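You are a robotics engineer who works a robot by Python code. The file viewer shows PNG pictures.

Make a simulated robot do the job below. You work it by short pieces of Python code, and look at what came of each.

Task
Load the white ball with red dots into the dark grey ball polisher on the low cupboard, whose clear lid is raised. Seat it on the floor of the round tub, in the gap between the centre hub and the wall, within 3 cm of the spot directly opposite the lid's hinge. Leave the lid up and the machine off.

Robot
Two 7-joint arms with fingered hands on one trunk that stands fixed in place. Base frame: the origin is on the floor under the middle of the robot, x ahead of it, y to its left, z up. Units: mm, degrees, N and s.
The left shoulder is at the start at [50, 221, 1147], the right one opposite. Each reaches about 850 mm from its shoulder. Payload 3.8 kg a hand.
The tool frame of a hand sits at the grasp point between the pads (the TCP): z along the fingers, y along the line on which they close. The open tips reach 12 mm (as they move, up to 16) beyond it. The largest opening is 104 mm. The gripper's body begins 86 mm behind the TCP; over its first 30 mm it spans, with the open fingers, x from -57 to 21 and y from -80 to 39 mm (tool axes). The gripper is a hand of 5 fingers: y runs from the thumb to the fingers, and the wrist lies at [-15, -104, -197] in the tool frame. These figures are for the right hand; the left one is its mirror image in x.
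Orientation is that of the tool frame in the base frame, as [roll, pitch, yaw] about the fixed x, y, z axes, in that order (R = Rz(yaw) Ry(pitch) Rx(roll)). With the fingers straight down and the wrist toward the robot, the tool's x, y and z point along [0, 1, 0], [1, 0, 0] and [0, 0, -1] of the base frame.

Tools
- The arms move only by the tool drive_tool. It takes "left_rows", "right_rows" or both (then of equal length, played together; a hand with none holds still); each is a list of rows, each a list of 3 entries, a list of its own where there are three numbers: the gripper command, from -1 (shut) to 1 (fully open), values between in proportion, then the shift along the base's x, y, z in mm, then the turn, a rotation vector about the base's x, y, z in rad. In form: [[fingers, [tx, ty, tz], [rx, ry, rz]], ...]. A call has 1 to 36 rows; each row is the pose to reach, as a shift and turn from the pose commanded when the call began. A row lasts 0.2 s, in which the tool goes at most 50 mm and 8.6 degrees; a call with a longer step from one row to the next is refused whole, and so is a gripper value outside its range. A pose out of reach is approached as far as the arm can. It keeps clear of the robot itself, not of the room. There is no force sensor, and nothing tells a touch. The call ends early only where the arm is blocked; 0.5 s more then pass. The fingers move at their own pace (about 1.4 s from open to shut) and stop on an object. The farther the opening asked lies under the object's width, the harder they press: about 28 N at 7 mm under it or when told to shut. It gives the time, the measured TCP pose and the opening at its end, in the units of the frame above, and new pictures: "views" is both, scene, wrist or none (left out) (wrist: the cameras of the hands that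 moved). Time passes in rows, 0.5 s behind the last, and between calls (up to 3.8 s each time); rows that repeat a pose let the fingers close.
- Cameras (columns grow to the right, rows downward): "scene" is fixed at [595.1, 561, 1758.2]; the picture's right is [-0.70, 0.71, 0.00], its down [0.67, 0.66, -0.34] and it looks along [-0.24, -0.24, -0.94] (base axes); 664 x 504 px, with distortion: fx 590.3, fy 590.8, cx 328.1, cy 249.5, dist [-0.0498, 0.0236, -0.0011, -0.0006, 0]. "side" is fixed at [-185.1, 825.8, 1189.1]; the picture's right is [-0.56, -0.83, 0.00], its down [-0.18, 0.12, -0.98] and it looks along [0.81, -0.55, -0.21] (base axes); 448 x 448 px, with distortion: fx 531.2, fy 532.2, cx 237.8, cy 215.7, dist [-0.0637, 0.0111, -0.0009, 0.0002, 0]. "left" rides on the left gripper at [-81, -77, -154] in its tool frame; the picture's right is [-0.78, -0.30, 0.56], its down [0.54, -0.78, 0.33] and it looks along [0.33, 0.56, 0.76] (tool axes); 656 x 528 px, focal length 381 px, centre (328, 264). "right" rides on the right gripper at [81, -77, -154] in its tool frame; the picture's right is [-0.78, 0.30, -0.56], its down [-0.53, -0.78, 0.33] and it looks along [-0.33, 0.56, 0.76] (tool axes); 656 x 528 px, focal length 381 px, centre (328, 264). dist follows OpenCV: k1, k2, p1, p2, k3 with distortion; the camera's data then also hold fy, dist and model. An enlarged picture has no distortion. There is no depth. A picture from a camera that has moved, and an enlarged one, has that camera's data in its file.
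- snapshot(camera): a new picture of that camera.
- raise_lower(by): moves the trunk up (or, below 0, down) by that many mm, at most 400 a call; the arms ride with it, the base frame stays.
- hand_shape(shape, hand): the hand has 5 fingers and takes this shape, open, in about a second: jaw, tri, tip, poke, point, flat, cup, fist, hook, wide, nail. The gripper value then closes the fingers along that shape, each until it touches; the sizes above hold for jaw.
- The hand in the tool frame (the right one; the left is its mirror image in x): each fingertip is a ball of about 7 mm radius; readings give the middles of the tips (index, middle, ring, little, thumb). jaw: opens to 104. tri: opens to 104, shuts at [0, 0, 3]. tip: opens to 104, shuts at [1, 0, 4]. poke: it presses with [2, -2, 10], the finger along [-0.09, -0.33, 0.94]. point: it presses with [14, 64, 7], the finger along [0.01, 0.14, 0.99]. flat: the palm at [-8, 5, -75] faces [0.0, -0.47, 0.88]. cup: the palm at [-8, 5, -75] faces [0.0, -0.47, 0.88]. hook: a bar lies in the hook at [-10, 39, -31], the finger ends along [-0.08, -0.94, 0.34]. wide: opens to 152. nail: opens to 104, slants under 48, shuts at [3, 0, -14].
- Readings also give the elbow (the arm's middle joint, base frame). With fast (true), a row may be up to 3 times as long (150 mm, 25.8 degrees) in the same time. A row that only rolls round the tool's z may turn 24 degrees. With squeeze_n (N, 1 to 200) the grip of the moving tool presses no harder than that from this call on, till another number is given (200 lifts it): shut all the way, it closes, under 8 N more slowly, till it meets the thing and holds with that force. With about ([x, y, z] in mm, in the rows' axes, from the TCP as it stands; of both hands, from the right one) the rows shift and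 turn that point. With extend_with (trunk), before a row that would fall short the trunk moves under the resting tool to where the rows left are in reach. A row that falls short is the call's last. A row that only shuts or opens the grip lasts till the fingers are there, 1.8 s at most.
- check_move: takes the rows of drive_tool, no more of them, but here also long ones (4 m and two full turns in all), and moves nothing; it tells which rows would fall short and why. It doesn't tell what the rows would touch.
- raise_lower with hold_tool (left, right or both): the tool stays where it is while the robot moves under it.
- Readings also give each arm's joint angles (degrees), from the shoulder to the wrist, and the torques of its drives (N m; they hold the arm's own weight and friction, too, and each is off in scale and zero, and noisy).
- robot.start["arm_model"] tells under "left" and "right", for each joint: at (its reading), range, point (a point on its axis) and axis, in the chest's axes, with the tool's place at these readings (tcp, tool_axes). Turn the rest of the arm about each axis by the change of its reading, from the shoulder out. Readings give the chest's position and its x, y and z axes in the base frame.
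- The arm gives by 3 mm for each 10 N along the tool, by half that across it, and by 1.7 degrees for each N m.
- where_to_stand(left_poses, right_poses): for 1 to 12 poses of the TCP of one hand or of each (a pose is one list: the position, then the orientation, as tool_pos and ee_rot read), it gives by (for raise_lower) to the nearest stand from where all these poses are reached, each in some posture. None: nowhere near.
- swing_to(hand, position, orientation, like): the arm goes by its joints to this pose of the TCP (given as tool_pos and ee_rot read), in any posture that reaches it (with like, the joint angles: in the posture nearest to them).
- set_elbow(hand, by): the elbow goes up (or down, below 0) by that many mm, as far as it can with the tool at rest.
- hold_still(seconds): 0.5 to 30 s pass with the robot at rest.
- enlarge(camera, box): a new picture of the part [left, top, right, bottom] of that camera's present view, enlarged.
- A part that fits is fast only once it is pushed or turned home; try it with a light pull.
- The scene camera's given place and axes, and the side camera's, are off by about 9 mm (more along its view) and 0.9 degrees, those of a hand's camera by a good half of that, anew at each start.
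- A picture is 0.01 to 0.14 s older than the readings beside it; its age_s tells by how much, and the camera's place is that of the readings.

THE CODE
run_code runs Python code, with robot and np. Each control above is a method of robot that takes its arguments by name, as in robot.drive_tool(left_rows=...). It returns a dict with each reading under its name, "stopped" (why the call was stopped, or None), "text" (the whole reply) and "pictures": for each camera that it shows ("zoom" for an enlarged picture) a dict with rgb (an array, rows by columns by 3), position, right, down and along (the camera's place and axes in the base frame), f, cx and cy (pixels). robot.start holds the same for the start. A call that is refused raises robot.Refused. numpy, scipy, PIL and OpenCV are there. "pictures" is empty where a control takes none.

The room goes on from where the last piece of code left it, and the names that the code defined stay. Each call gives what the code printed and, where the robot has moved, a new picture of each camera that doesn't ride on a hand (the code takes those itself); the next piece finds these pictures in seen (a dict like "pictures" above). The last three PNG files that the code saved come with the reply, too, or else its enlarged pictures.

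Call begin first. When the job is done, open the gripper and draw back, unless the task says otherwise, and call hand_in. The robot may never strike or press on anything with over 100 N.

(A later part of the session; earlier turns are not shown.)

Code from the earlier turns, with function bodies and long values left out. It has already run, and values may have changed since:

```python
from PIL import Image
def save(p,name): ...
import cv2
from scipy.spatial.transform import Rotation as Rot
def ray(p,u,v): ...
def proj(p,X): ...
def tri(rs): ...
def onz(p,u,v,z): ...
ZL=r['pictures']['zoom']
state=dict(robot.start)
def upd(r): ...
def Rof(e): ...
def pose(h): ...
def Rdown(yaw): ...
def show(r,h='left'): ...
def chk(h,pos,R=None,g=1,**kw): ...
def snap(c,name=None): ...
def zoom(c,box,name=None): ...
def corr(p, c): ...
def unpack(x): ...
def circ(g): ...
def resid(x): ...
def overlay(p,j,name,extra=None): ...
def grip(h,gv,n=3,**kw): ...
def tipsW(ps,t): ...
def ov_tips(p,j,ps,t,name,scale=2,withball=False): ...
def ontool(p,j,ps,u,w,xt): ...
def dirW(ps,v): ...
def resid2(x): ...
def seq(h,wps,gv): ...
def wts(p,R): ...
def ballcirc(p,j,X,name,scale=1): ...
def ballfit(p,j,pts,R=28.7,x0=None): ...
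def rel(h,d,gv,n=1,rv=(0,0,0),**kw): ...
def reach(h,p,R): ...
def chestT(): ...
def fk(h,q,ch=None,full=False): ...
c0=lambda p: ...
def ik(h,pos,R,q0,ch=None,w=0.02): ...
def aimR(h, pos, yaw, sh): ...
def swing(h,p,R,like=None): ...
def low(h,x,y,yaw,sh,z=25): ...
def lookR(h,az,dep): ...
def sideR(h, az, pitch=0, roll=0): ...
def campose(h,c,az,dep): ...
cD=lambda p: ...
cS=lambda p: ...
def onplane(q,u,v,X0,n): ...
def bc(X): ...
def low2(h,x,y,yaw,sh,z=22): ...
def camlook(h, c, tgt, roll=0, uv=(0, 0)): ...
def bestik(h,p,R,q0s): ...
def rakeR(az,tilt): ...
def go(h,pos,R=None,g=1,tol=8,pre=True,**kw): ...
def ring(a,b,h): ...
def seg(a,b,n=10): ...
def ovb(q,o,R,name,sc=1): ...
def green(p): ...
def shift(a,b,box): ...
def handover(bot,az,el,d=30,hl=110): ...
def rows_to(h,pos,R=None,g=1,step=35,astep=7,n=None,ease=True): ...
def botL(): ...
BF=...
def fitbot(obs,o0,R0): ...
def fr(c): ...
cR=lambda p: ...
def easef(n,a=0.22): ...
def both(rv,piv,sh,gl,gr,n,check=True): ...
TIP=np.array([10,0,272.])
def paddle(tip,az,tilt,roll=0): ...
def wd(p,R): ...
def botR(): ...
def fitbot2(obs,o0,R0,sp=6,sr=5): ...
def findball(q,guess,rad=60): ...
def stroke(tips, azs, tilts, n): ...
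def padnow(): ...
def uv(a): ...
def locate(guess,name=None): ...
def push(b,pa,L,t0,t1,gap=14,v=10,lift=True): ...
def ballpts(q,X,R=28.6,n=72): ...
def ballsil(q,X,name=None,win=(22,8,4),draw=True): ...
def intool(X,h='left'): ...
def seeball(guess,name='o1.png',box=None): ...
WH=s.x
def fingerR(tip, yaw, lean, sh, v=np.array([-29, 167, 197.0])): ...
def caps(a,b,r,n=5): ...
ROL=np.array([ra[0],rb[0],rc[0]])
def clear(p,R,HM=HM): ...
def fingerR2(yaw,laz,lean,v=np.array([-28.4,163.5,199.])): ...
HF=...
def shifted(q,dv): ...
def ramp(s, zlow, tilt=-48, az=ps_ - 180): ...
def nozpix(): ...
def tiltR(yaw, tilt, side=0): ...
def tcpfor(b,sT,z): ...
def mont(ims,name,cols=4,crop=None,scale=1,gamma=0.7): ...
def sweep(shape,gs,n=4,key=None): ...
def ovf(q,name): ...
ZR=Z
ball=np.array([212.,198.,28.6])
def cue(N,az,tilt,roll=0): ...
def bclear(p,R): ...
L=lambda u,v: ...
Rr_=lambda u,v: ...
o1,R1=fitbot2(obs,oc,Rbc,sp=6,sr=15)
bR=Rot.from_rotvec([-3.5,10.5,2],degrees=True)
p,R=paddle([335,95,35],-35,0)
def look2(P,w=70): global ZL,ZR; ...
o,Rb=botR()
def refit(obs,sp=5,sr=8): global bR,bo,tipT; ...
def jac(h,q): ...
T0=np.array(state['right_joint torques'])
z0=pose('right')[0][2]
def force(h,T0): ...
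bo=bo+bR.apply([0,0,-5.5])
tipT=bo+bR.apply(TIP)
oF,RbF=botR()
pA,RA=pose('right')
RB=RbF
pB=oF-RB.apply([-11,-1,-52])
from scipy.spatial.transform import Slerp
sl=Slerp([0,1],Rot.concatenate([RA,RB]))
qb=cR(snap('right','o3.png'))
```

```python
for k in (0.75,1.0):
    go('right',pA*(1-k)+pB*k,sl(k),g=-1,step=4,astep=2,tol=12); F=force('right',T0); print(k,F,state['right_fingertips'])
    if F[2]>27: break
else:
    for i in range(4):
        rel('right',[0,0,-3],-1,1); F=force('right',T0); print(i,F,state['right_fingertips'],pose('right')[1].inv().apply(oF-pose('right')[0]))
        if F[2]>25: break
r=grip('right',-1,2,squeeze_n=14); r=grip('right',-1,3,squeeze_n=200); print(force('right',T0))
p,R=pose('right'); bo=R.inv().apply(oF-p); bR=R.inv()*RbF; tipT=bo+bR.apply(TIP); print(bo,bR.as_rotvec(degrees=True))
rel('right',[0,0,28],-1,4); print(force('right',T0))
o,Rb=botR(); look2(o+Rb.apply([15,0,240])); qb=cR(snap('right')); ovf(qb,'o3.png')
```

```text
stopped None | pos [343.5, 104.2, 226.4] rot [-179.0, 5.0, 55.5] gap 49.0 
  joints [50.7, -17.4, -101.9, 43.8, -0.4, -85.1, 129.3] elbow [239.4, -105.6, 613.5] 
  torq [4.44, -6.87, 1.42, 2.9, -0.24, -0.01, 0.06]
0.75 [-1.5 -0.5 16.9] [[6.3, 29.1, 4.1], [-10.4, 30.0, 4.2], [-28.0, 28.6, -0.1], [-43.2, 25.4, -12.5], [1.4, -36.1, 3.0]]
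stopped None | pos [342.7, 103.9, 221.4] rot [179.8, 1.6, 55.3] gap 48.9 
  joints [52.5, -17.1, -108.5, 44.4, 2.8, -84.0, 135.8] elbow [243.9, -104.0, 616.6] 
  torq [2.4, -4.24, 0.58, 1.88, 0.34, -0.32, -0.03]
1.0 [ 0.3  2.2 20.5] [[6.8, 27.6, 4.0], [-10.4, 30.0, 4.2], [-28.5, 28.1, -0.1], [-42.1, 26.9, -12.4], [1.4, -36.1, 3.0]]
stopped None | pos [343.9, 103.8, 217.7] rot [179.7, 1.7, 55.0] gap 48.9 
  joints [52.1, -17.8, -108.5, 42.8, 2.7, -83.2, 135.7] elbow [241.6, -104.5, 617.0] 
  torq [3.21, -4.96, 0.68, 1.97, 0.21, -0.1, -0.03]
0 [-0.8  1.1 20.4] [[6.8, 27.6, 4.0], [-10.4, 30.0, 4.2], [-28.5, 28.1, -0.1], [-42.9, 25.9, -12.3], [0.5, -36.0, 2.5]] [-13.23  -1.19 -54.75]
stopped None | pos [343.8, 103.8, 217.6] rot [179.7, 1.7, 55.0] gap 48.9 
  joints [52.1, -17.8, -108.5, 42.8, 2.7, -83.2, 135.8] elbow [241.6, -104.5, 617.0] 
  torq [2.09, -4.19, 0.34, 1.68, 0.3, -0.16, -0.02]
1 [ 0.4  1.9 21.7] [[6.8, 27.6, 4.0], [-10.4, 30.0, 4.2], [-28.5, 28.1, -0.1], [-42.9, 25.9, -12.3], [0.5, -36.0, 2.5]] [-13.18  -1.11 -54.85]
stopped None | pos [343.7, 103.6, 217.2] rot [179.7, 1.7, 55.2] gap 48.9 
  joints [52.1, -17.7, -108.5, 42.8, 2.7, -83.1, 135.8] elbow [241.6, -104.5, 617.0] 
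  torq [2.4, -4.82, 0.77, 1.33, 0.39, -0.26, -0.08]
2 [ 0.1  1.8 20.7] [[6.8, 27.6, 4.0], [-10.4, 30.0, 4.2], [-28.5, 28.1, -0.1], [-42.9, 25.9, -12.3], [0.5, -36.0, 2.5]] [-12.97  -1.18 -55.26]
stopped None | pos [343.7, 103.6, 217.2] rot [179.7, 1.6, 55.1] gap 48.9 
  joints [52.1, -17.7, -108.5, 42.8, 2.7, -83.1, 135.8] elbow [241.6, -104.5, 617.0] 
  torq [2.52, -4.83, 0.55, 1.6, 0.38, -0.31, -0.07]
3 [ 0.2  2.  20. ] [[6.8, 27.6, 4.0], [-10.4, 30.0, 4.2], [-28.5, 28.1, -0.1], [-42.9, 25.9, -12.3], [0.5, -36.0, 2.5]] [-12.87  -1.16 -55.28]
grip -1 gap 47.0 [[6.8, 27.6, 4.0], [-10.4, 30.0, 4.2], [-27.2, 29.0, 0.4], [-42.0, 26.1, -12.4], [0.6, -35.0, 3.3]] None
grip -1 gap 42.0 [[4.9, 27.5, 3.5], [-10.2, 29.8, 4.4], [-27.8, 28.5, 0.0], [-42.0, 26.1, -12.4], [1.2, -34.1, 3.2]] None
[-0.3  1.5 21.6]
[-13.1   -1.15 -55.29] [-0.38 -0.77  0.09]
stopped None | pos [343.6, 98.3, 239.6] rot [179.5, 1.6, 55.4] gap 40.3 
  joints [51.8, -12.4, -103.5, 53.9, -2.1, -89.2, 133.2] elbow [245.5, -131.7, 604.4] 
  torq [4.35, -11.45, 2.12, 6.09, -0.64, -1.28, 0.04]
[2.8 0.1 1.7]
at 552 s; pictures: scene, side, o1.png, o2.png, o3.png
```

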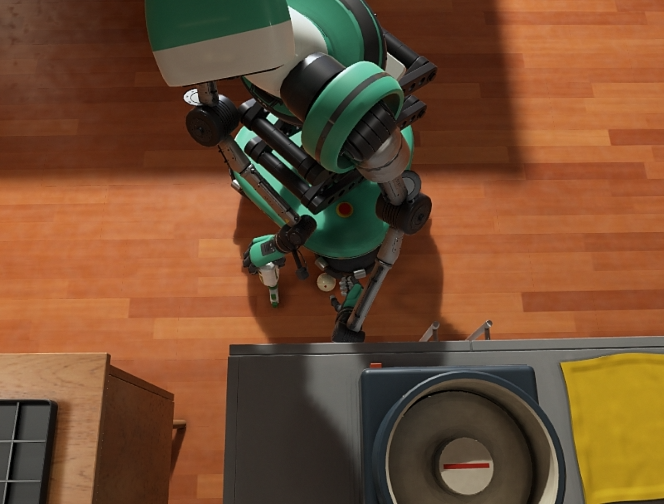

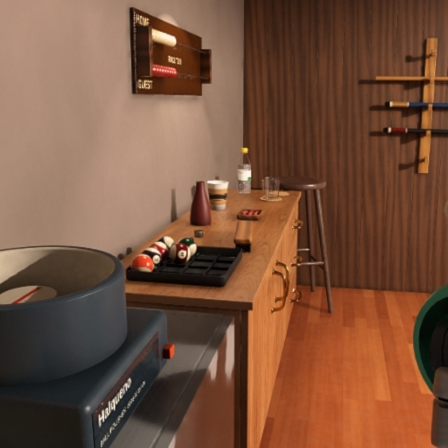

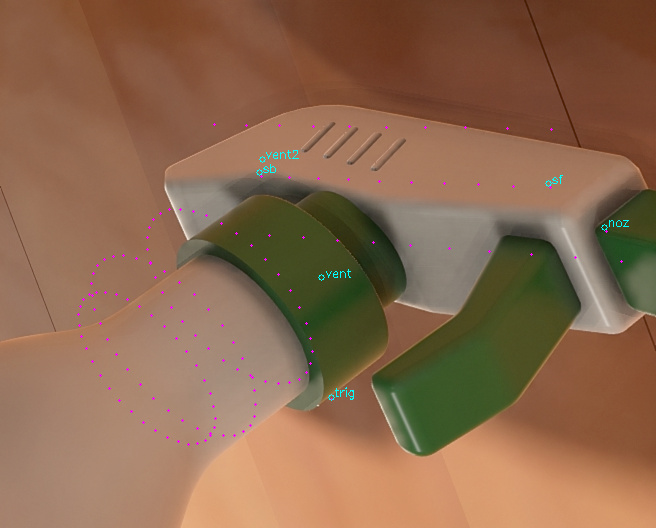

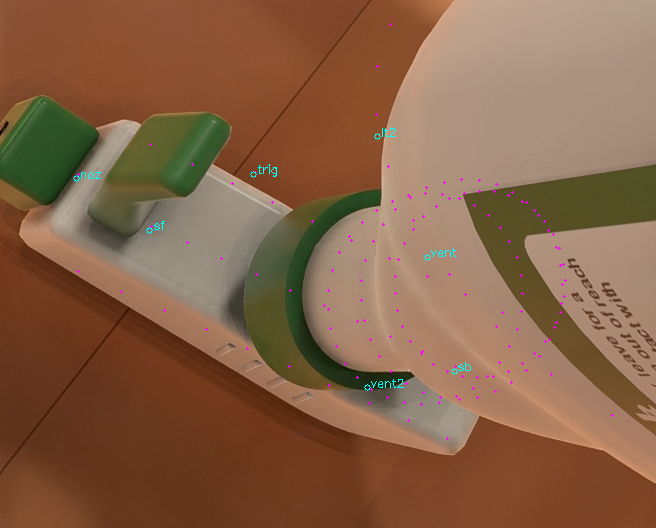

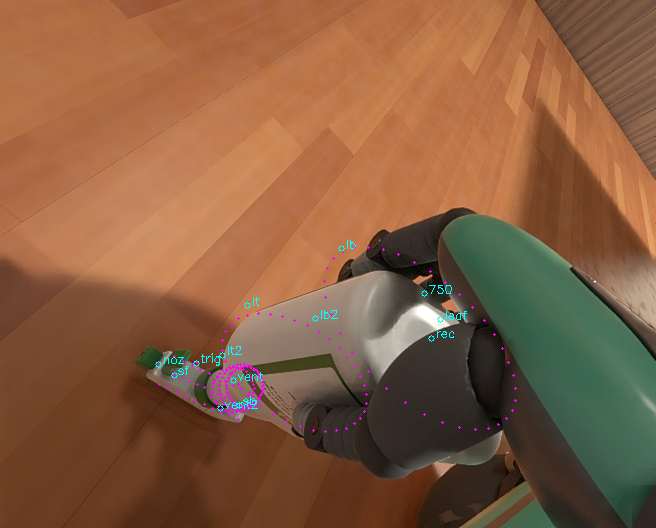

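```python
refit([(ZR,'noz',2,130,1),(ZL,'trig',399,418,1),(ZR,'trig',203,156,1),(ZL,'vent2',353,147,1.),(ZR,'vent2',265,373,1.)],sp=5,sr=5)
ovf(ZL,'o1.png'); ovf(ZR,'o2.png'); ovf(qb,'o3.png')
qr0=np.array(state['right_joint angles'])
for AZ,TL in ((68,-45),(72,-38),(76,-32)):
  for s in (-48,-28,-10,5,20):
    N=ball+uv(AZ)*s; N[2]=27; p,R=cue(N,AZ,TL); q,e1,e2=ik('right',p,R,np.array([54,1,-78,50,39,-61,75.])); print(AZ,TL,s,p.round(),q.round(),round(e1,1),[float(v) for v in bclear(p,R)])
```

```text
res [0.6 1.8 2.8 2.7 1.9 2.3 1.4]
bo [-22.31  -2.58 -48.19] bR [-0.12  4.85  4.07] tip (array([347.28, 101.1 ,  17.4 ]), np.float64(-38.660849263603545), np.float64(0.5569941116295296))
68 -45 -48 [318.  58. 175.] [ 52.   1. -81.  50.  35. -57.  76.] 0.0 [78.5, 3.9, 9.1]
68 -45 -28 [326.  77. 175.] [ 53.  -4. -81.  43.  36. -56.  74.] 0.0 [70.0, 3.8, 9.1]
68 -45 -10 [333.  94. 175.] [ 54.  -9. -80.  36.  37. -55.  72.] 0.0 [64.4, 3.9, 9.1]
68 -45 5 [338. 107. 175.] [ 55. -15. -80.  27.  38. -52.  70.] 0.0 [61.0, 3.9, 9.1]
68 -45 20 [344. 121. 175.] [ 58. -20. -88.  19.  48. -48.  69.] 2.5 [58.9, 4.0, 9.1]
72 -38 -48 [310.  72. 193.] [ 51.   2. -86.  60.  25. -62.  84.] 0.0 [66.0, 8.3, 9.4]
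72 -38 -28 [316.  91. 193.] [ 52.  -2. -86.  54.  26. -61.  84.] 0.0 [56.6, 7.8, 9.4]
72 -38 -10 [321. 108. 193.] [ 53.  -6. -86.  48.  26. -60.  83.] 0.0 [50.5, 7.7, 9.4]
72 -38 5 [326. 122. 193.] [ 54. -10. -86.  43.  27. -59.  82.] 0.0 [46.9, 7.6, 9.4]
72 -38 20 [331. 137. 193.] [ 54. -15. -86.  35.  28. -57.  80.] 0.0 [44.8, 7.6, 9.4]
76 -32 -48 [301.  83. 205.] [ 51.   2. -89.  65.  17. -66.  89.] 0.0 [55.7, 12.7, 9.9]
76 -32 -28 [305. 103. 205.] [ 51.  -2. -90.  60.  18. -66.  89.] 0.0 [45.7, 11.5, 9.9]
76 -32 -10 [310. 120. 205.] [ 52.  -6. -90.  54.  19. -65.  89.] 0.0 [39.1, 9.9, 9.9]
76 -32 5 [313. 135. 205.] [ 53. -10. -90.  49.  19. -63.  88.] 0.0 [35.4, 7.4, 9.9]
76 -32 20 [317. 149. 205.] [ 53. -14. -90.  44.  20. -62.  87.] 0.0 [33.2, 6.7, 9.9]
at 552 s; pictures: o1.png, o2.png, o3.png
```

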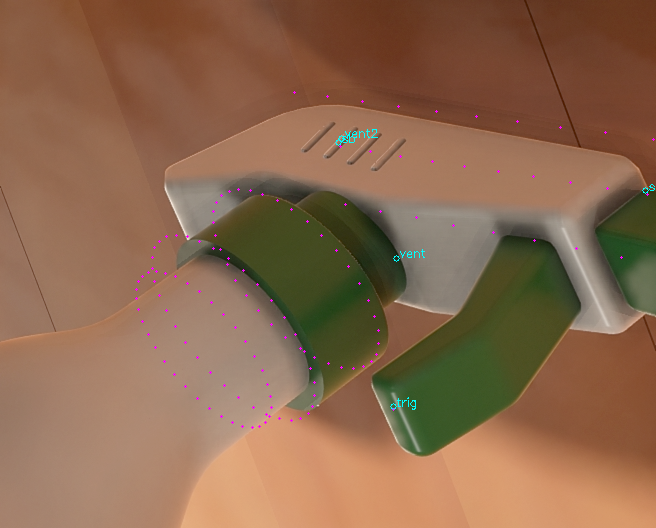

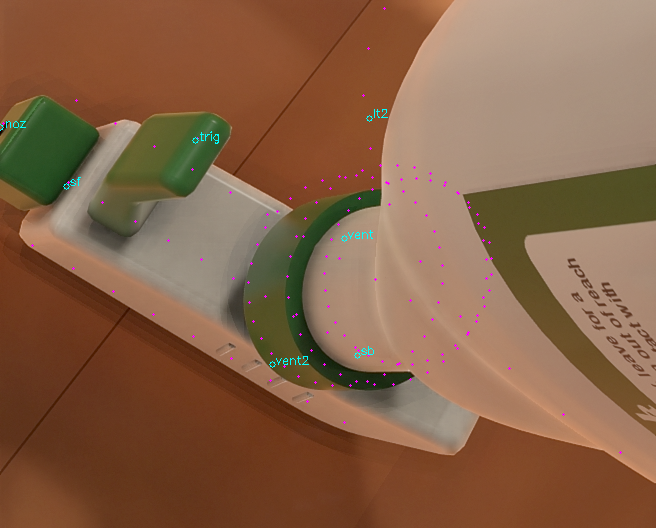

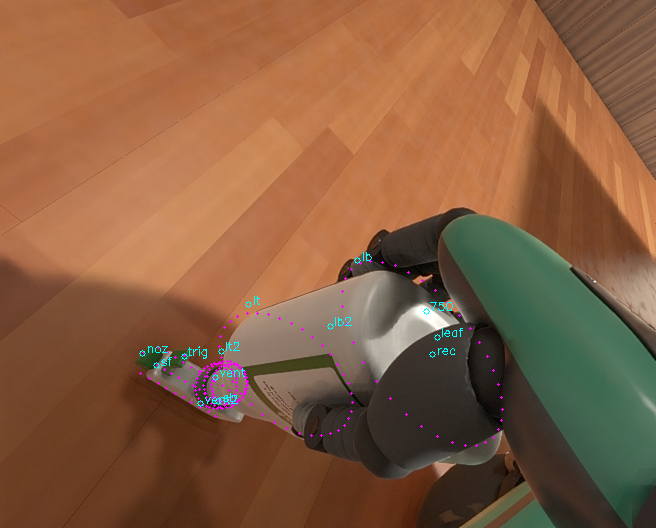

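```python
bo=bo+bR.apply([0,0,-5]); tipT=bo+bR.apply(TIP)
AZ,TL=72,-38
N0=ball-uv(AZ)*48+uv(AZ-90)*30; N0[2]=48
go('right',*paddle([320,90,60],-25,-15),g=-1,step=22,astep=6,tol=12)
go('right',*cue(N0,AZ,TL),g=-1,step=20,astep=6)
o,Rb=botR(); Nn=o+Rb.apply(BF['noz']); print(Nn)
look2((Nn+ball)/2,w=90); print(ballsil(ZL,ball),ballsil(ZR,ball))
```

```text
stopped None | pos [373.7, 75.8, 270.1] rot [-165.1, 3.9, 69.9] gap 40.2 
  joints [55.2, 4.0, -90.0, 76.7, 4.6, -83.5, 105.9] elbow [273.3, -212.3, 604.2] 
  torq [8.44, -7.83, 3.62, 7.24, -0.57, -0.33, 0.0]
stopped None | pos [350.0, 64.5, 214.9] rot [-144.6, 0.8, 78.4] gap 41.4 
  joints [53.8, 5.1, -83.5, 64.2, 24.4, -65.0, 83.2] elbow [269.8, -219.6, 604.0] 
  torq [-8.92, -5.77, -4.99, 5.47, 4.82, -1.71, -0.18]
Traceback (most recent call last):
  File "code141", line 5, in <module>
    go('right',*cue(N0,AZ,TL),g=-1,step=20,astep=6)
    ~~^^^^^^^^^^^^^^^^^^^^^^^^^^^^^^^^^^^^^^^^^^^^^
  File "code55", line 10, in go
    if r['stopped'] or e>tol: raise RuntimeError(f'missed by {e:.1f} {r["stopped"]}')
                              ^^^^^^^^^^^^^^^^^^^^^^^^^^^^^^^^^^^^^^^^^^^^^^^^^^^^^^^
RuntimeError: missed by 15.8 None
at 555 s; pictures: scene, side
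```

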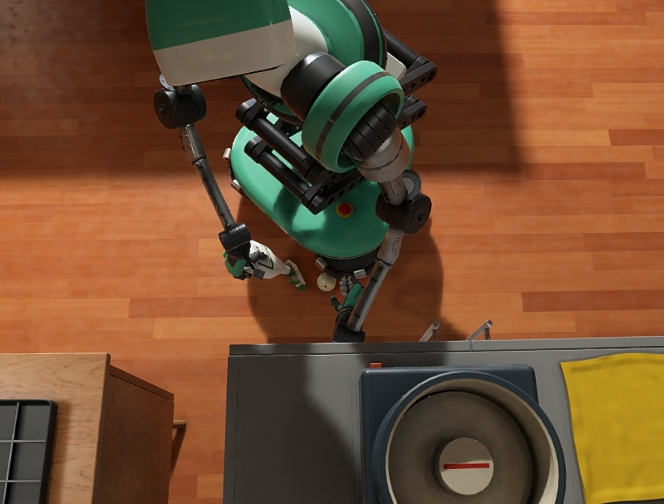

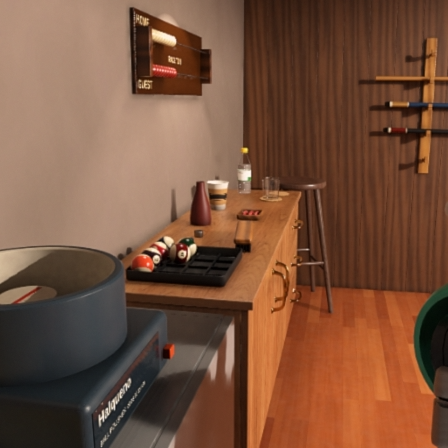

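```python
qa=c0(snap('left')); qb=cR(snap('right')); pc,Rc=pose('right'); oc,Rbc=botR(); tq1=np.array(state['right_joint torques']); jq1=np.array(state['right_joint angles'])
ovf(qa,'o1.png'); ovf(qb,'o2.png')
r=rel('right',[60,-10,10],-1,4); tq2=np.array(state['right_joint torques'])
J=jac('right',jq1); w=np.linalg.lstsq(J.T,-(tq1-tq2),rcond=None)[0]; print('wrench at TCP',w.round(2), 'tcp',pc)
F,M=w[:3],w[3:]; print('line of action through',pc+np.cross(F,M)/(F@F)*1000,'dir',F/np.linalg.norm(F))
go('right',*paddle([345,80,70],-25,-5),g=-1,step=22,astep=6,tol=20)
ovf(cR(snap('right')),'o3.png')
```

```text
stopped None | pos [396.3, 53.2, 220.9] rot [-141.9, 1.7, 78.3] gap 40.5 
  joints [58.6, 2.9, -80.7, 56.9, 32.4, -64.6, 75.1] elbow [293.8, -206.2, 611.3] 
  torq [10.39, -6.34, 3.47, 6.81, 0.32, -0.01, 0.09]
wrench at TCP [25.43  1.42 10.86 -0.66 -0.22  0.56] tcp [350.   64.5 214.9]
line of action through [354.2   36.52 208.72] dir [0.92 0.05 0.39]
stopped None | pos [366.2, 78.1, 285.5] rot [-174.8, 4.2, 69.3] gap 41.2 
  joints [54.2, 2.0, -94.8, 78.2, -4.5, -90.8, 111.8] elbow [267.8, -201.7, 600.8] 
  torq [7.52, -8.49, 3.81, 7.08, -1.14, -0.46, -0.02]
at 558 s; pictures: scene, side, o1.png, o2.png, o3.png
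```

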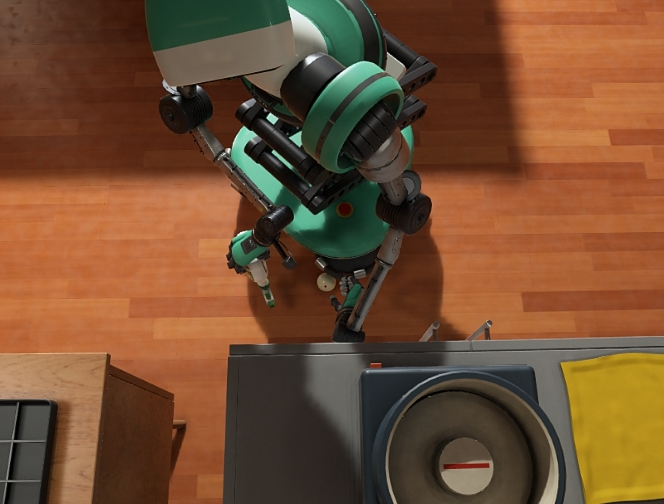

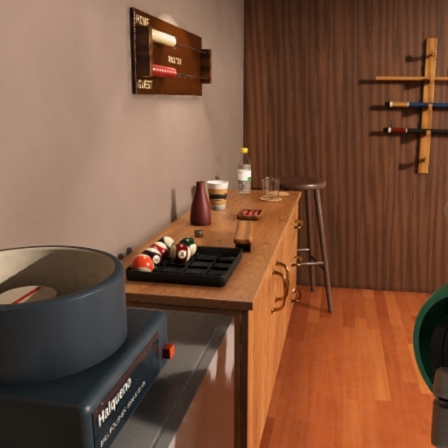

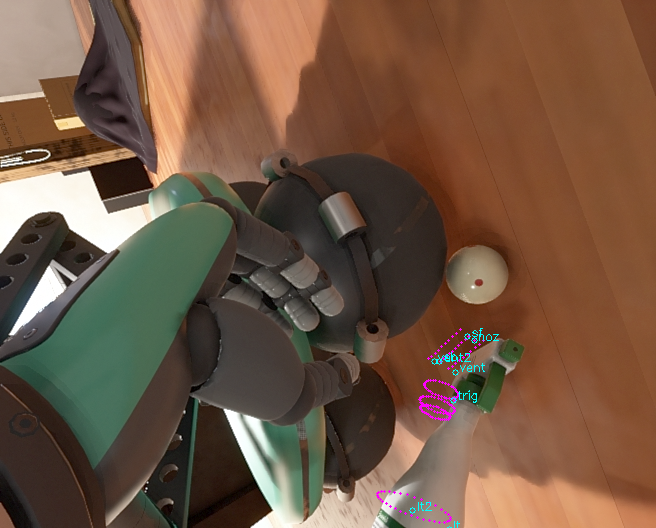

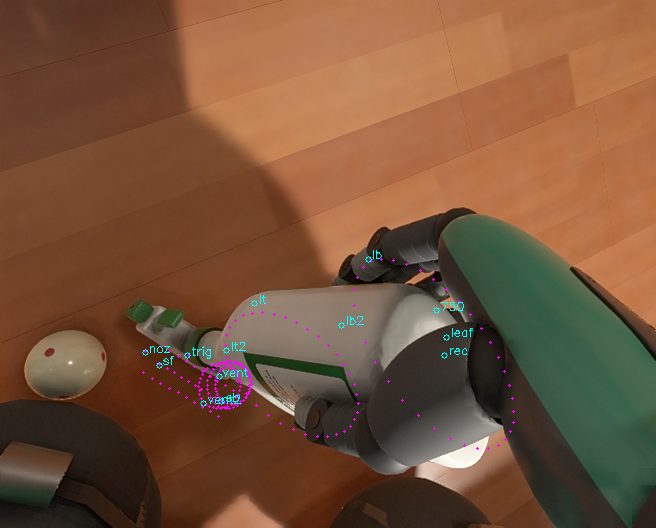

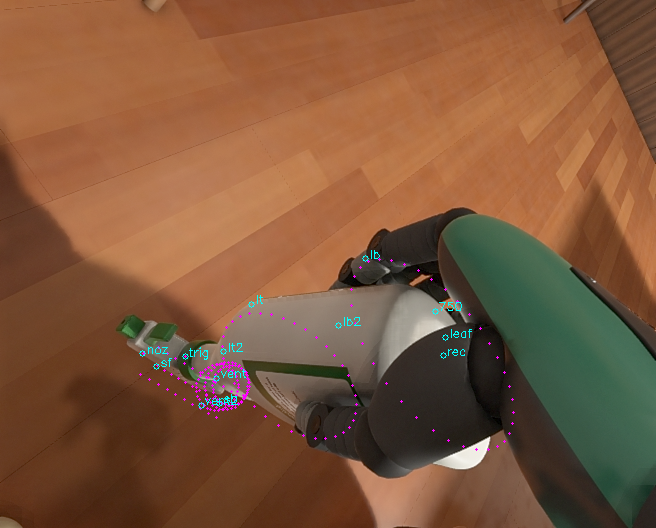

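```python
Zs=cS(zoom('scene',[215,130,415,290]))
im=np.clip(255*(Zs['rgb']/255.)**0.7,0,255).astype(np.uint8)
ia=np.clip(255*(qa['rgb']/255.)**0.7,0,255).astype(np.uint8)
a=np.radians(np.arange(-90,91,5))
for rr,z,col in ((295,185,(255,0,255)),(250,230,(0,255,255))):
    P=np.stack([rr*np.cos(a),rr*np.sin(a),z+0*a],1)
    for q,I in ((Zs,im),(qa,ia)):
        for u,w in proj(q,P): cv2.circle(I,(int(u),int(w)),2,col,-1)
Image.fromarray(im).save('o1.png'); Image.fromarray(ia).save('o2.png')
Zl=c0(zoom('left',[200,330,430,528])); Image.fromarray(np.clip(255*(Zl['rgb']/255.)**0.7,0,255).astype(np.uint8)).save('o3.png')
```

```text
at 558 s; pictures: o1.png, o2.png, o3.png
```

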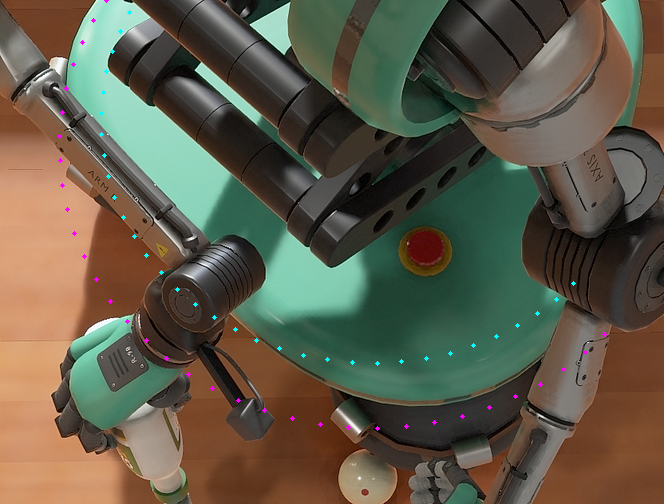

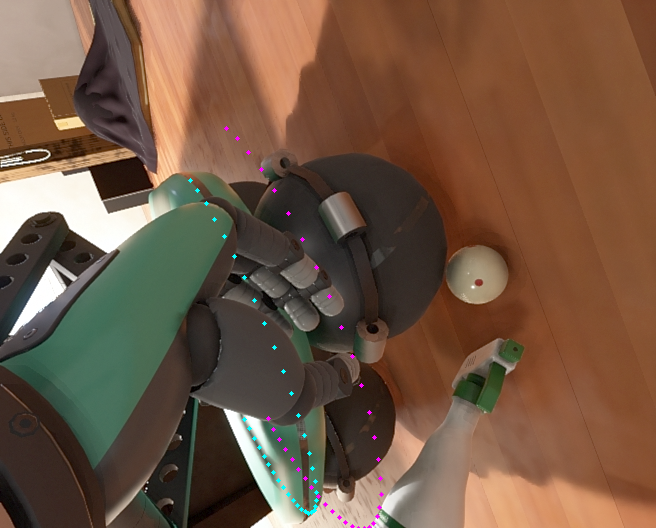

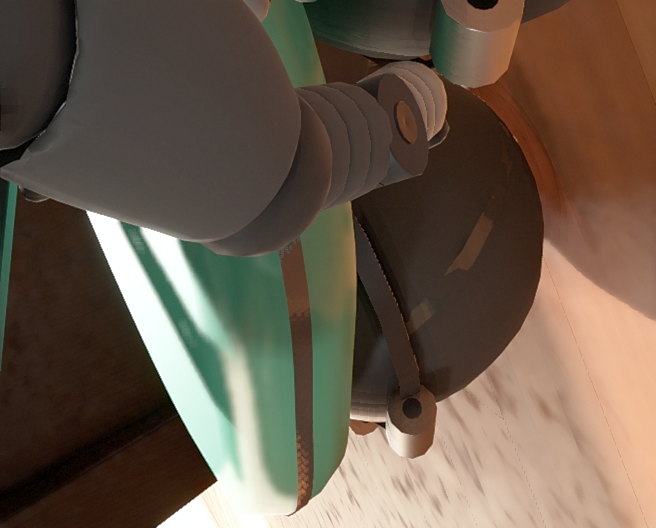

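```python
for nm,q,box in (('o1.png',qa,(400,310,564,442)),('o2.png',qb,(100,270,264,402))):
    im=np.clip(255*(q['rgb']/255.)**0.7,0,255).astype(np.uint8)
    Image.fromarray(cv2.resize(im[box[1]:box[3],box[0]:box[2]],None,fx=5,fy=5,interpolation=cv2.INTER_CUBIC)).save(nm)
J=jac('right',[58.5,6.7,-81.5,54.5,44.5,-60.5,75.2]); dT=np.array([0.24,-8.07,-0.77,7.15,2.96,-1.5,-0.21])-np.array([11.0,-5.6,4.1,6.3,0.9,-0.2,0])
w=np.linalg.lstsq(J.T,-dT,rcond=None)[0]; F,M=w[:3],w[3:]; print(w.round(2),np.array([376.9,29.1,203.0])+np.cross(F,M)/(F@F)*1000,F/np.linalg.norm(F))
```

```text
[14.99 -2.59  4.43  0.06  0.17  0.05] [373.33  27.15 213.96] [ 0.95 -0.16  0.28]
at 558 s; pictures: o1.png, o2.png
```

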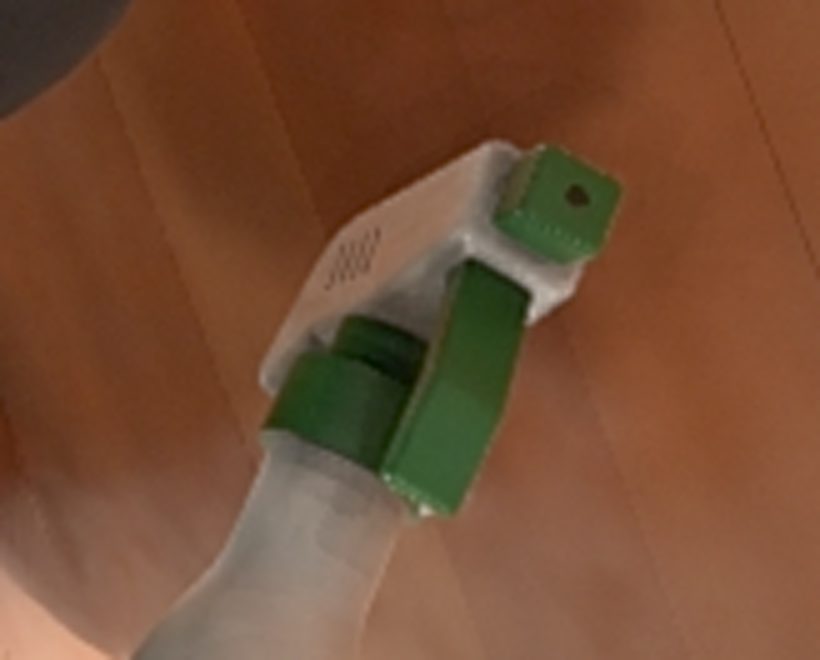

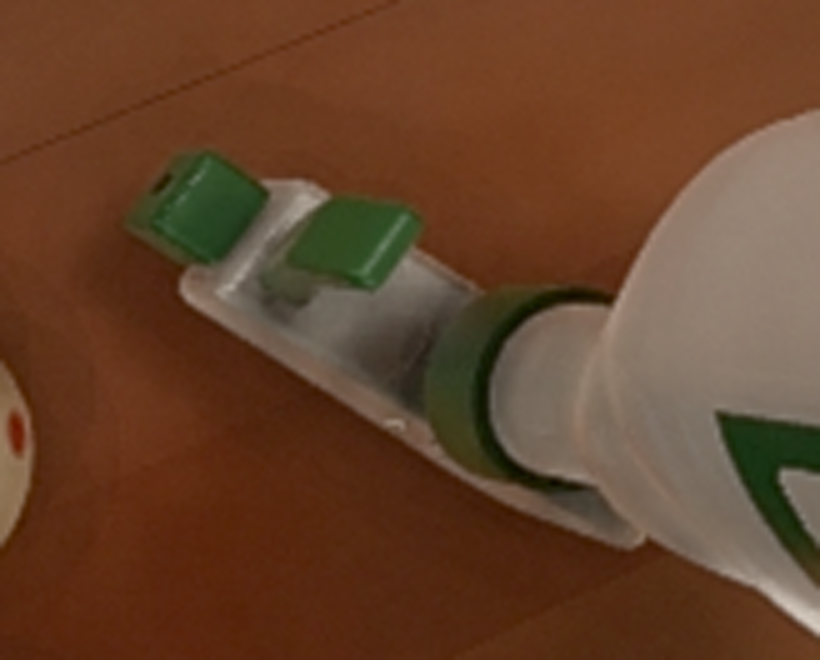

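```python
L=lambda u,v:(400+(u+.5)/5-.5,310+(v+.5)/5-.5); Rr_=lambda u,v:(100+(u+.5)/5-.5,270+(v+.5)/5-.5)
obs=[(qa,'noz',*L(577,195),1),(qb,'noz',*Rr_(162,183),1),(qa,'trig',*L(425,500),1.5),(qb,'trig',*Rr_(392,250),1.5),(qa,'vent2',*L(354,259),2)]
o2,R2=fitbot2(obs,oc,Rbc,sp=6,sr=15)
print('in tool',Rc.inv().apply(o2-pc),(Rc.inv()*R2).as_rotvec(degrees=True))
# dense bottle surface
zz=np.array([4,30,60,90,110,130,150,170,185,200,208,226]); ax_=np.interp(zz,[4,110,150,200,208,226],[52,52,36,15,18,18]); ay_=np.interp(zz,[4,110,150,200,208,226],[28,28,24,15,18,18])
an=np.radians(np.arange(0,360,15))
BS=np.vstack([np.stack([a_*np.cos(an),b_*np.sin(an),z+0*an],1) for z,a_,b_ in zip(zz,ax_,ay_)]+[[[x,y,z] for x in (-38,-20,0,20,42) for y in (-12,12) for z in (246,270) if not (x==-38 and z==270)],[[60,y,z] for y in(-8,8) for z in (253,270)],[[42,0,202]]])
for nm,(o_,R_) in (('first',(o1,R1)),('second',(o2,R2))):
    W=o_+R_.apply(BS); rad=np.hypot(W[:,0],W[:,1]); print(nm,'lowest',W[:,2].min().round(1))
    for z0 in range(0,260,30):
        m=(W[:,2]>=z0)&(W[:,2]<z0+30)
        if m.any(): i=np.argmin(rad[m]); j=np.argmin(W[m,0]); print('  z',z0,'rad',rad[m][i].round(),W[m][i].round(),'minx',W[m][j].round())
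```

```text
res [1.2 0.9 0.9 1.8 0.6 1.2 0.7]
in tool [-27.91  -5.77 -49.37] [-7.3  12.85  1.77]
first lowest 2.9
  z 0 rad 248.0 [227. 100.  18.] minx [227. 100.  18.]
  z 30 rad 243.0 [231.  75.  35.] minx [231.  75.  35.]
  z 60 rad 274.0 [262.  83.  67.] minx [261.  87.  69.]
  z 90 rad 283.0 [277.  58.  94.] minx [276.  63.  97.]
  z 120 rad 290.0 [288.  31. 125.] minx [288.  39. 129.]
  z 150 rad 305.0 [304.  11. 156.] minx [300.  50. 152.]
  z 180 rad 319.0 [319.   8. 184.] minx [319.   8. 184.]
  z 210 rad 337.0 [337.   8. 211.] minx [337.   8. 211.]
second lowest 16.1
  z 0 rad 261.0 [242.  97.  28.] minx [242.  97.  28.]
  z 30 rad 256.0 [246.  73.  45.] minx [246.  73.  45.]
  z 60 rad 277.0 [262.  91.  67.] minx [260.  99.  71.]
  z 90 rad 287.0 [274.  88.  91.] minx [274.  92.  92.]
  z 120 rad 290.0 [284.  57. 133.] minx [282.  88. 121.]
  z 150 rad 293.0 [289.  47. 150.] minx [289.  56. 153.]
  z 180 rad 304.0 [302.  30. 184.] minx [302.  41. 188.]
  z 210 rad 315.0 [314.  21. 210.] minx [314.  32. 214.]
  z 240 rad 327.0 [326.  23. 240.] minx [326.  23. 240.]
at 558 s; pictures: none, as the robot has not moved
```

```python
def boxd(P,lo,hi):
    C=np.clip(P,lo,hi); return np.linalg.norm(P-C),C
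HB_=[(np.array([-20,-12.5,246.]),np.array([42,12.5,272.])),(np.array([42,-8.5,253.]),np.array([60,8.5,270.]))]
def headcontact(o,Rb,b):
    P=Rb.inv().apply(b-o); d,C=min((boxd(P,*x) for x in HB_),key=lambda t:t[0]); return d-28.6,Rb.apply((P-C)/d),C
def bcl(o,Rb):
    W=o+Rb.apply(BS); rad=np.hypot(W[:,0],W[:,1]); lim=np.interp(W[:,2],[0,45,67,92,120],[200,250,274,285,292])
    return (rad-lim).min(),(np.linalg.norm(W-WH[:3],axis=1)-WH[3]).min(),W[:,2].min()
def RbOf(yaw,tilt,roll): return Rot.from_euler('z',yaw,degrees=True)*Rot.from_euler('y',-tilt,degrees=True)*Rdown(0)*Rot.from_euler('y',roll,degrees=True)
shR=np.array([153,-221,870.]); WRr=np.array([-15,-104,-197.])
bo_=np.array([-15.,-2,-53]); out=[]
for yaw in range(60,101,5):
  for tilt in range(-15,16,5):
    for roll in range(5,36,5):
      Rb=RbOf(yaw,tilt,roll); zmin=Rb.apply(BS)[:,2].min()
      for xb in (30,35,40,45,50,55):
        # head's lowest point 4 mm over the floor; ball abreast of x_b=xb
        o=np.array([0,0,4-zmin]); c=o+Rb.apply([xb,0,259]); o=o+np.r_[(ball-uv(yaw)*60-c)[:2],0]
        for it in range(6): d,n,C=headcontact(o,Rb,ball); o=o+uv(yaw)*d
        az=np.degrees(np.arctan2(n[1],n[0])); el=np.degrees(np.arcsin(n[2]))
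        if az>92 or abs(el)>20: continue
        cl=np.array([bcl(o+uv(az)*s,Rb) for s in (-10,0,15,30)]).min(0)
        wr=np.linalg.norm(o+uv(az)*30+Rb.apply(WRr-bo_)-shR)
        if wr<608: out.append((min(cl[:2]),yaw,tilt,roll,xb,round(az),round(el),cl.round(1),round(wr),C.round()))
out.sort(key=lambda x:-x[0])
for x in out[:15]: print(x)
```

```text
(np.float64(-9.622112956930152), 75, -10, 15, 50, 91, -5, array([-9.6,  1. ,  4. ]), 591, array([ 42.,  12., 258.]))
(np.float64(-9.868203241629885), 70, -15, 15, 50, 88, -10, array([-9.9, -0.9,  4. ]), 602, array([ 42.,  12., 255.]))
(np.float64(-10.377257318202055), 90, 5, 20, 45, 90, 5, array([-10.4,   5.6,   4. ]), 602, array([ 41.,  12., 271.]))
(np.float64(-10.535046848191655), 85, -5, 15, 45, 91, -3, array([-10.5,   4.2,   4. ]), 592, array([ 42.,  12., 259.]))
(np.float64(-10.650595225779227), 70, -15, 10, 50, 90, -11, array([-10.7,   1.2,   4. ]), 597, array([ 42.,  12., 249.]))
(np.float64(-10.752896234429159), 85, 5, 20, 50, 91, 6, array([-10.8,   6. ,   4. ]), 590, array([ 42.,  12., 272.]))
(np.float64(-11.057755942245763), 80, -5, 20, 50, 91, -1, array([-11.1,   2.3,   4. ]), 598, array([ 42.,  12., 266.]))
(np.float64(-11.135800326001743), 80, -10, 15, 45, 87, -8, array([-11.1,   1.8,   4. ]), 599, array([ 42.,  12., 256.]))
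(np.float64(-11.281202181262415), 70, -10, 20, 55, 91, -2, array([-11.3,  -0.2,   4. ]), 592, array([ 42.,  12., 265.]))
(np.float64(-11.290913225687348), 90, -5, 15, 40, 90, -5, array([-11.3,   3.9,   4. ]), 601, array([ 40.,  12., 258.]))
(np.float64(-11.3613048136894), 90, -10, 10, 40, 90, -10, array([-11.4,   6.2,   4. ]), 603, array([ 42.,  12., 250.]))
(np.float64(-11.383149788934304), 60, -15, 15, 55, 88, -6, array([-11.4,  -2.1,   4. ]), 586, array([ 42.,  12., 257.]))
(np.float64(-11.645392929437492), 80, 0, 20, 50, 89, 3, array([-11.6,   3.6,   4. ]), 587, array([ 42.,  12., 268.]))
(np.float64(-11.931900018926228), 65, -10, 15, 55, 91, -2, array([-11.9,  -0.1,   4. ]), 574, array([ 42.,  12., 259.]))
(np.float64(-12.113916384195193), 70, -5, 20, 55, 89, 2, array([-12.1,   0.7,   4. ]), 577, array([ 42.,  12., 267.]))
at 558 s; pictures: none, as the robot has not moved
```

```python
shL=np.array([153,221,870.]); WRl=np.array([15,-104,-197.])
FTn=np.array([[-11.8,94.5,-21.6],[10.4,106.7,-19.1],[32.1,98.6,-23.3],[54.3,75.4,-36.3],[-40,56,-46.3]])
MCP=np.array([[-8,30,-76],[11,34,-76],[29,30,-78],[46,22,-80],[-30,0,-82.]])
def fmodel(T,M=MCP):
    P=[]
    for t,m in zip(T,M):
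        for k in np.linspace(0,1,15): P.append(np.r_[m*(1-k)+t*k,9.5-2.5*k])
    return np.vstack([P,HF[28:33],HF[38:]])
HFl=fmodel(FTn)
def hcl(p,R,H):
    W=p+R.apply(H[:,:3]); r=H[:,3]; rad=np.hypot(W[:,0],W[:,1])
    dz=np.maximum(np.maximum(95-W[:,2],W[:,2]-270),0); dr=rad-292
    cyl=(np.where(dr>0,np.hypot(dr,dz),np.where(dz>0,dz,dr))-r).min()
    return np.array([cyl,(np.linalg.norm(W[:,None]-ROL[None],axis=2)-r[:,None]-21).min(),(np.linalg.norm(W-WH[:3],axis=1)-r-WH[3]).min(),(W[:,2]-r).min()])
def hcontact(p,R,H,b):
    W=p+R.apply(H[:,:3]); d=np.linalg.norm(W-b,axis=1)-H[:,3]-28.6; i=np.argmin(d); n=b-W[i]; return d[i],n/np.linalg.norm(n),i
out=[]
for yaw in range(150,400,10):
  for laz in (20,35,50,65,80):
    for lean in (10,15,20,24):
      R=fingerR2(yaw,laz,lean,FTn[1]-WRl); zl=(R.apply(HFl[:,:3])[:,2]-HFl[:,3]).min()
      for fi in (0,1,2):
        for pa in (-15,-25,-35,-45):
          for zc in (4,10):
            p=np.r_[(ball-uv(pa)*80-R.apply(FTn[fi]))[:2],zc-zl]
            for it in range(6): d,n,i=hcontact(p,R,HFl,ball); p=p+uv(pa)*d
            if abs(d)>0.3 or i>=60: continue
            az=np.degrees(np.arctan2(n[1],n[0])); el=np.degrees(np.arcsin(n[2]))
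            if not(-50<az<0) or el<-15: continue
            if max(np.linalg.norm(p+uv(pa)*s+R.apply(WRl)-shL) for s in (-12,15))>608: continue
            cl=np.array([hcl(p+uv(pa)*s,R,HFl) for s in (-12,0,15)]).min(0)
            out.append((min(cl[:3]),yaw,laz,lean,fi,pa,zc,round(az),round(el),int(i),cl.round(1),p,R))
out.sort(key=lambda x:-x[0]); print(len(out))
for x in out[:12]: print(x[1:11])
print()
for x in [x for x in out if x[7]>-33][:12]: print(x[1:11])
```

```text
3490
(210, 80, 20, 1, -45, 10, -48, -3, 44, array([12.8,  4.3, -5.6, 10. ]))
(190, 65, 20, 2, -45, 10, -45, -3, 44, array([ 7.2, 14.1, -6.7, 10. ]))
(200, 80, 20, 2, -45, 10, -45, -4, 44, array([ 7.8,  4.3, -7.5, 10. ]))
(210, 80, 20, 2, -45, 10, -45, -3, 44, array([10.8,  2.8, -7.6, 10. ]))
(200, 80, 20, 1, -45, 10, -43, -4, 44, array([ 6.6,  3.5, -8.6, 10. ]))
(220, 80, 20, 2, -45, 10, -45, -1, 44, array([11. ,  0.7, -8.9, 10. ]))
(190, 80, 20, 2, -45, 10, -45, -5, 44, array([ 4.6,  5.7, -9.6, 10. ]))
(180, 65, 20, 2, -45, 10, -45, -5, 44, array([  4.2,  15.6, -10.1,  10. ]))
(200, 80, 15, 2, -45, 10, -45, -3, 44, array([  2.9,  -0.2, -10.7,  10. ]))
(220, 80, 20, 0, -45, 10, -41, -1, 44, array([  8.7,  -0.8, -11.4,  10. ]))
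(230, 80, 20, 2, -45, 10, -45, 0, 44, array([  9.3,  -4. , -11.9,  10. ]))
(390, 50, 20, 0, -45, 10, -45, -5, 14, array([ -4.4,  -3.8, -12.5,  10. ]))

(170, 35, 20, 1, -45, 10, -31, -11, 43, array([ -6.9,   9.4, -19.1,  10. ]))
(200, 80, 20, 1, -35, 10, -28, -4, 44, array([ -2.6,  -2.2, -19.4,  10. ]))
(390, 50, 20, 1, -45, 10, -31, -5, 14, array([-12.1,  -9.1, -19.7,  10. ]))
(190, 65, 20, 1, -35, 10, -23, -3, 44, array([ -6.2,   5.7, -19.8,  10. ]))
(170, 50, 20, 1, -45, 10, -28, -4, 44, array([ -6.2,  13.1, -20. ,  10. ]))
(190, 65, 20, 2, -25, 10, -25, -3, 44, array([ -6.7,   5.4, -20.4,  10. ]))
(390, 35, 20, 2, -45, 10, -23, -11, 13, array([-17.6, -15.2, -21. ,  10. ]))
(380, 20, 20, 1, -45, 10, -29, -10, 13, array([-19.1, -14.7, -21.5,  10. ]))
(180, 65, 15, 1, -45, 10, -30, -3, 44, array([ -9.4,   6.9, -21.7,  10. ]))
(200, 80, 20, 0, -45, 10, -19, -4, 44, array([ -6.7,  -2.9, -22. ,  10. ]))
(390, 35, 20, 0, -25, 10, -28, -11, 13, array([-18.6, -15.8, -22. ,  10. ]))
(170, 65, 20, 1, -45, 10, -28, -6, 44, array([ -7.3,  12.5, -22.2,  10. ]))
at 558 s; pictures: none, as the robot has not moved
```

```python
r=upd(robot.hand_shape(shape='point',hand='left')); PT=np.array(r['left_fingertips']); print(PT)
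q=c0(snap('left'))
def seg(a,b,r0,r1,n=8): return [np.r_[np.array(a)*(1-k)+np.array(b)*k,r0*(1-k)+r1*k] for k in np.linspace(0,1,n)]
H=seg(MCP[0],PT[0],9.5,7,15)
for i,pip in ((1,[11,31,-30]),(2,[28,28,-34]),(3,[44,22,-44])): H+=seg(MCP[i],pip,10,10,5)+seg(pip,[PT[i][0],5,-24],10,9,4)+seg([PT[i][0],5,-24],PT[i],9,8,4)
H+=seg([-8,-42,-112],[-15,-32,-62],17,15,5)+seg([-15,-32,-62],PT[4],12,9,6)
HP=np.vstack([H,HF[38:]])
im=np.clip(255*(q['rgb']/255.)**0.7,0,255).astype(np.uint8); p,R=pose('left')
for h_ in HP[:-11]:
    X_=p+R.apply(h_[:3]); u,w=proj(q,X_)[0]; cv2.circle(im,(int(u),int(w)),int(h_[3]*q['f']/max(20,(X_-q['position'])@q['along'])),(0,255,0),1)
Image.fromarray(im).save('o1.png')
out=[]
for yaw in range(-30,131,10):
  for laz in (20,35,50,65,80):
    for lean in (8,12,16,20):
      R=fingerR2(yaw,laz,lean,PT[0]-WRl)
      for pa in (-25,-35,-45,-55):
          for zc in (14,20,26):
            p=np.r_[(ball-uv(pa)*70)[:2],zc]-R.apply(PT[0])
            for it in range(6): d,n,i=hcontact(p,R,HP,ball); p=p+uv(pa)*d
            if abs(d)>0.3 or i>=15: continue
            az=np.degrees(np.arctan2(n[1],n[0])); el=np.degrees(np.arcsin(n[2]))
            if not(-62<az<0) or el<-15: continue
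            if max(np.linalg.norm(p+uv(pa)*s+R.apply(WRl)-shL) for s in (-12,15))>609: continue
            cl=np.array([hcl(p+uv(pa)*s,R,HP) for s in (-12,0,15)]).min(0)
            out.append((min(cl[:3]),yaw,laz,lean,0,pa,zc,round(az),round(el),int(i),cl.round(1),p,R))
out.sort(key=lambda x:-x[0]); print(len(out))
for lim in (-62,-50,-40,-30):
    for x in [x for x in out if x[7]>lim][:5]: print(x[1:11])
    print()
```

```text
[[-14.2  64.6  -0.9]
 [  9.7  -8.  -51.3]
 [ 25.1  -9.8 -58.9]
 [ 36.8 -11.3 -61.7]
 [-19.4  32.3 -25. ]]
1789
(20, 35, 16, 0, -55, 26, -60, -4, 13, array([-17.8,   3.2, -22.1,  19. ]))
(20, 50, 16, 0, -55, 26, -60, -4, 13, array([-17. ,   5.1, -23.1,  19. ]))
(30, 35, 16, 0, -55, 26, -60, -4, 13, array([-18.5,  -1.7, -25.9,  19. ]))
(30, 50, 16, 0, -55, 26, -60, -4, 13, array([-17.9,   3.5, -26.1,  19. ]))
(20, 65, 16, 0, -55, 26, -59, -4, 13, array([-19.7,  -3.3, -26.5,  19. ]))

(20, 50, 16, 0, -45, 26, -49, -4, 13, array([-20.8,  -0.1, -31.5,  19. ]))
(30, 80, 20, 0, -45, 26, -45, 4, 14, array([-19. , -13.1, -32.2,  19. ]))
(20, 80, 20, 0, -45, 26, -49, -4, 13, array([-23.1, -17.5, -32.2,  19. ]))
(40, 80, 20, 0, -45, 26, -45, 4, 14, array([-19.3, -13.4, -33.5,  19. ]))
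(20, 65, 16, 0, -45, 26, -49, -4, 13, array([-25.9,  -6.7, -33.7,  19. ]))

(20, 80, 20, 0, -35, 26, -39, -4, 13, array([-31.3, -17.4, -40.6,  19. ]))
(30, 65, 16, 0, -35, 26, -39, -4, 13, array([-27.7, -13.6, -41.2,  19. ]))
(10, 80, 20, 0, -35, 26, -39, -4, 13, array([-42. , -18.4, -39.5,  19. ]))
(30, 65, 20, 0, -25, 26, -35, -12, 12, array([-28.3, -16.2, -44.3,  19. ]))
(10, 65, 20, 0, -25, 26, -33, -12, 12, array([-42.4, -13. , -44.7,  19. ]))

(40, 80, 16, 0, -25, 26, -29, -4, 13, array([-39.2, -20. , -52.3,  19. ]))
(30, 80, 16, 0, -25, 26, -29, -4, 13, array([-38.5, -20.8, -52.8,  19. ]))
(40, 80, 12, 0, -25, 26, -29, -4, 13, array([-46.4, -15.5, -56.6,  19. ]))
(50, 65, 12, 0, -25, 26, -29, -4, 13, array([-43.2, -11.7, -60.3,  19. ]))
(40, 80, 8, 0, -25, 26, -28, -5, 13, array([-53.4, -12.9, -60.6,  19. ]))
at 560 s; pictures: scene, side, o1.png
```

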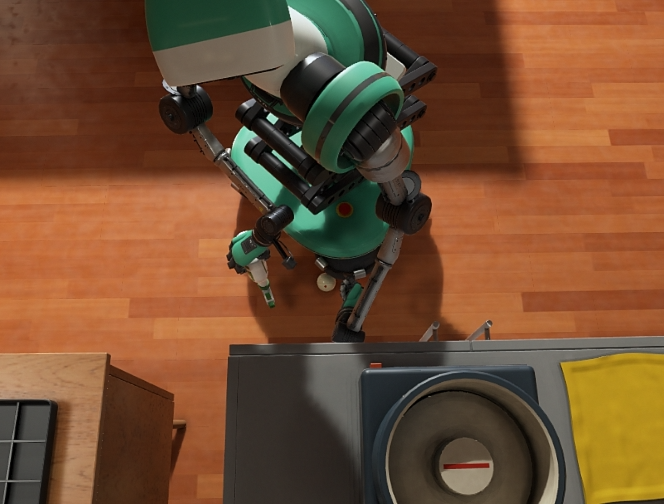

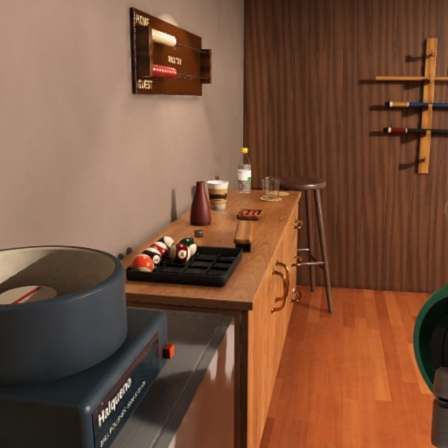

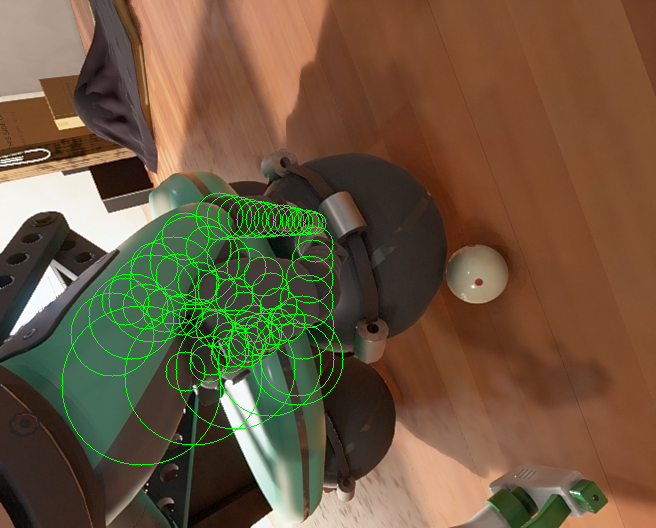

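```python
from scipy.optimize import minimize
def evalx(x,want):
    yaw,laz,lean,zc,sa,na=x
    R=fingerR2(yaw,laz,lean,FTn[1]-WRl); W=R.apply(HFl[:,:3]); zl=(W[:,2]-HFl[:,3]).min()
    fi=2 if yaw<300 else 0
    p=np.r_[(ball-uv(na)*36-R.apply(FTn[fi]))[:2],zc-zl]-uv(sa)*8
    for it in range(8): d,n,i=hcontact(p,R,HFl,ball); p=p+uv(sa)*d
    az=np.degrees(np.arctan2(n[1],n[0])); el=np.degrees(np.arcsin(n[2]))
    cl=np.array([hcl(p+uv(sa)*s,R,HFl) for s in (-25,-12,0,10)]).min(0)
    wr=max(np.linalg.norm(p+uv(sa)*s+R.apply(WRl)-shL) for s in (-25,10))
    sc=min(cl[0],cl[1],cl[2],cl[3]+3)-2*max(0,wr-608)-abs(az-want)*1.0-abs(d)*3-max(0,abs(sa-az)-40)-max(0,-el-15)
    return sc,az,el,cl,wr,p,R,i
best={}
for want in (-60,-52,-45):
    rs=[]
    for x0 in ([200,70,20,8,-75,want],[185,55,21,12,-70,want],[380,45,20,8,-75,want],[215,75,20,12,-80,want]):
        s=minimize(lambda x:-evalx(x,want)[0],x0,method='Nelder-Mead',options=dict(maxfev=900,initial_simplex=np.array(x0)+np.r_[np.zeros((1,6)),np.diag([12,12,3,5,12,6])])); rs.append((s.fun,s.x))
    for f_,x in sorted(rs,key=lambda t:t[0])[:3]:
        e=evalx(x,want); print(want,x.round(),round(e[1]),round(e[2]),e[3].round(1),round(e[4]),e[7])
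    best[want]=min(rs,key=lambda t:t[0])[1]
```

```text
-60 [197.  39.  22.  16. -59. -60.] -60 -8 [16.6 29.3  7.6 16.4] 608 44
-60 [192.  41.  21.  15. -62. -60.] -60 -8 [14.  30.2  7.3 15.1] 607 44
-60 [206.  52.  20.  13. -57. -60.] -60 -3 [19.6 21.7  7.  12.8] 608 44
-52 [190.  38.  22.  17. -64. -52.] -52 -11 [ 9.1 29.6  2.9 17. ] 608 44
-52 [195.  34.  23.  20. -60. -52.] -52 -13 [11.4 29.2  2.9 19.8] 608 44
-52 [195.  38.  22.  18. -65. -52.] -52 -11 [10.5 28.8  2.9 17.8] 608 44
-45 [193.  40.  23.  18. -62. -46.] -45 -12 [ 6.8 25.  -0.9 18. ] 608 44
-45 [198.  35.  24.  21. -62. -46.] -45 -15 [ 8.4 26.3 -1.  21. ] 608 44
-45 [188.  28.  23.  21. -67. -46.] -45 -15 [ 3.7 23.  -0.9 20.5] 607 44
at 560 s; pictures: none, as the robot has not moved
```

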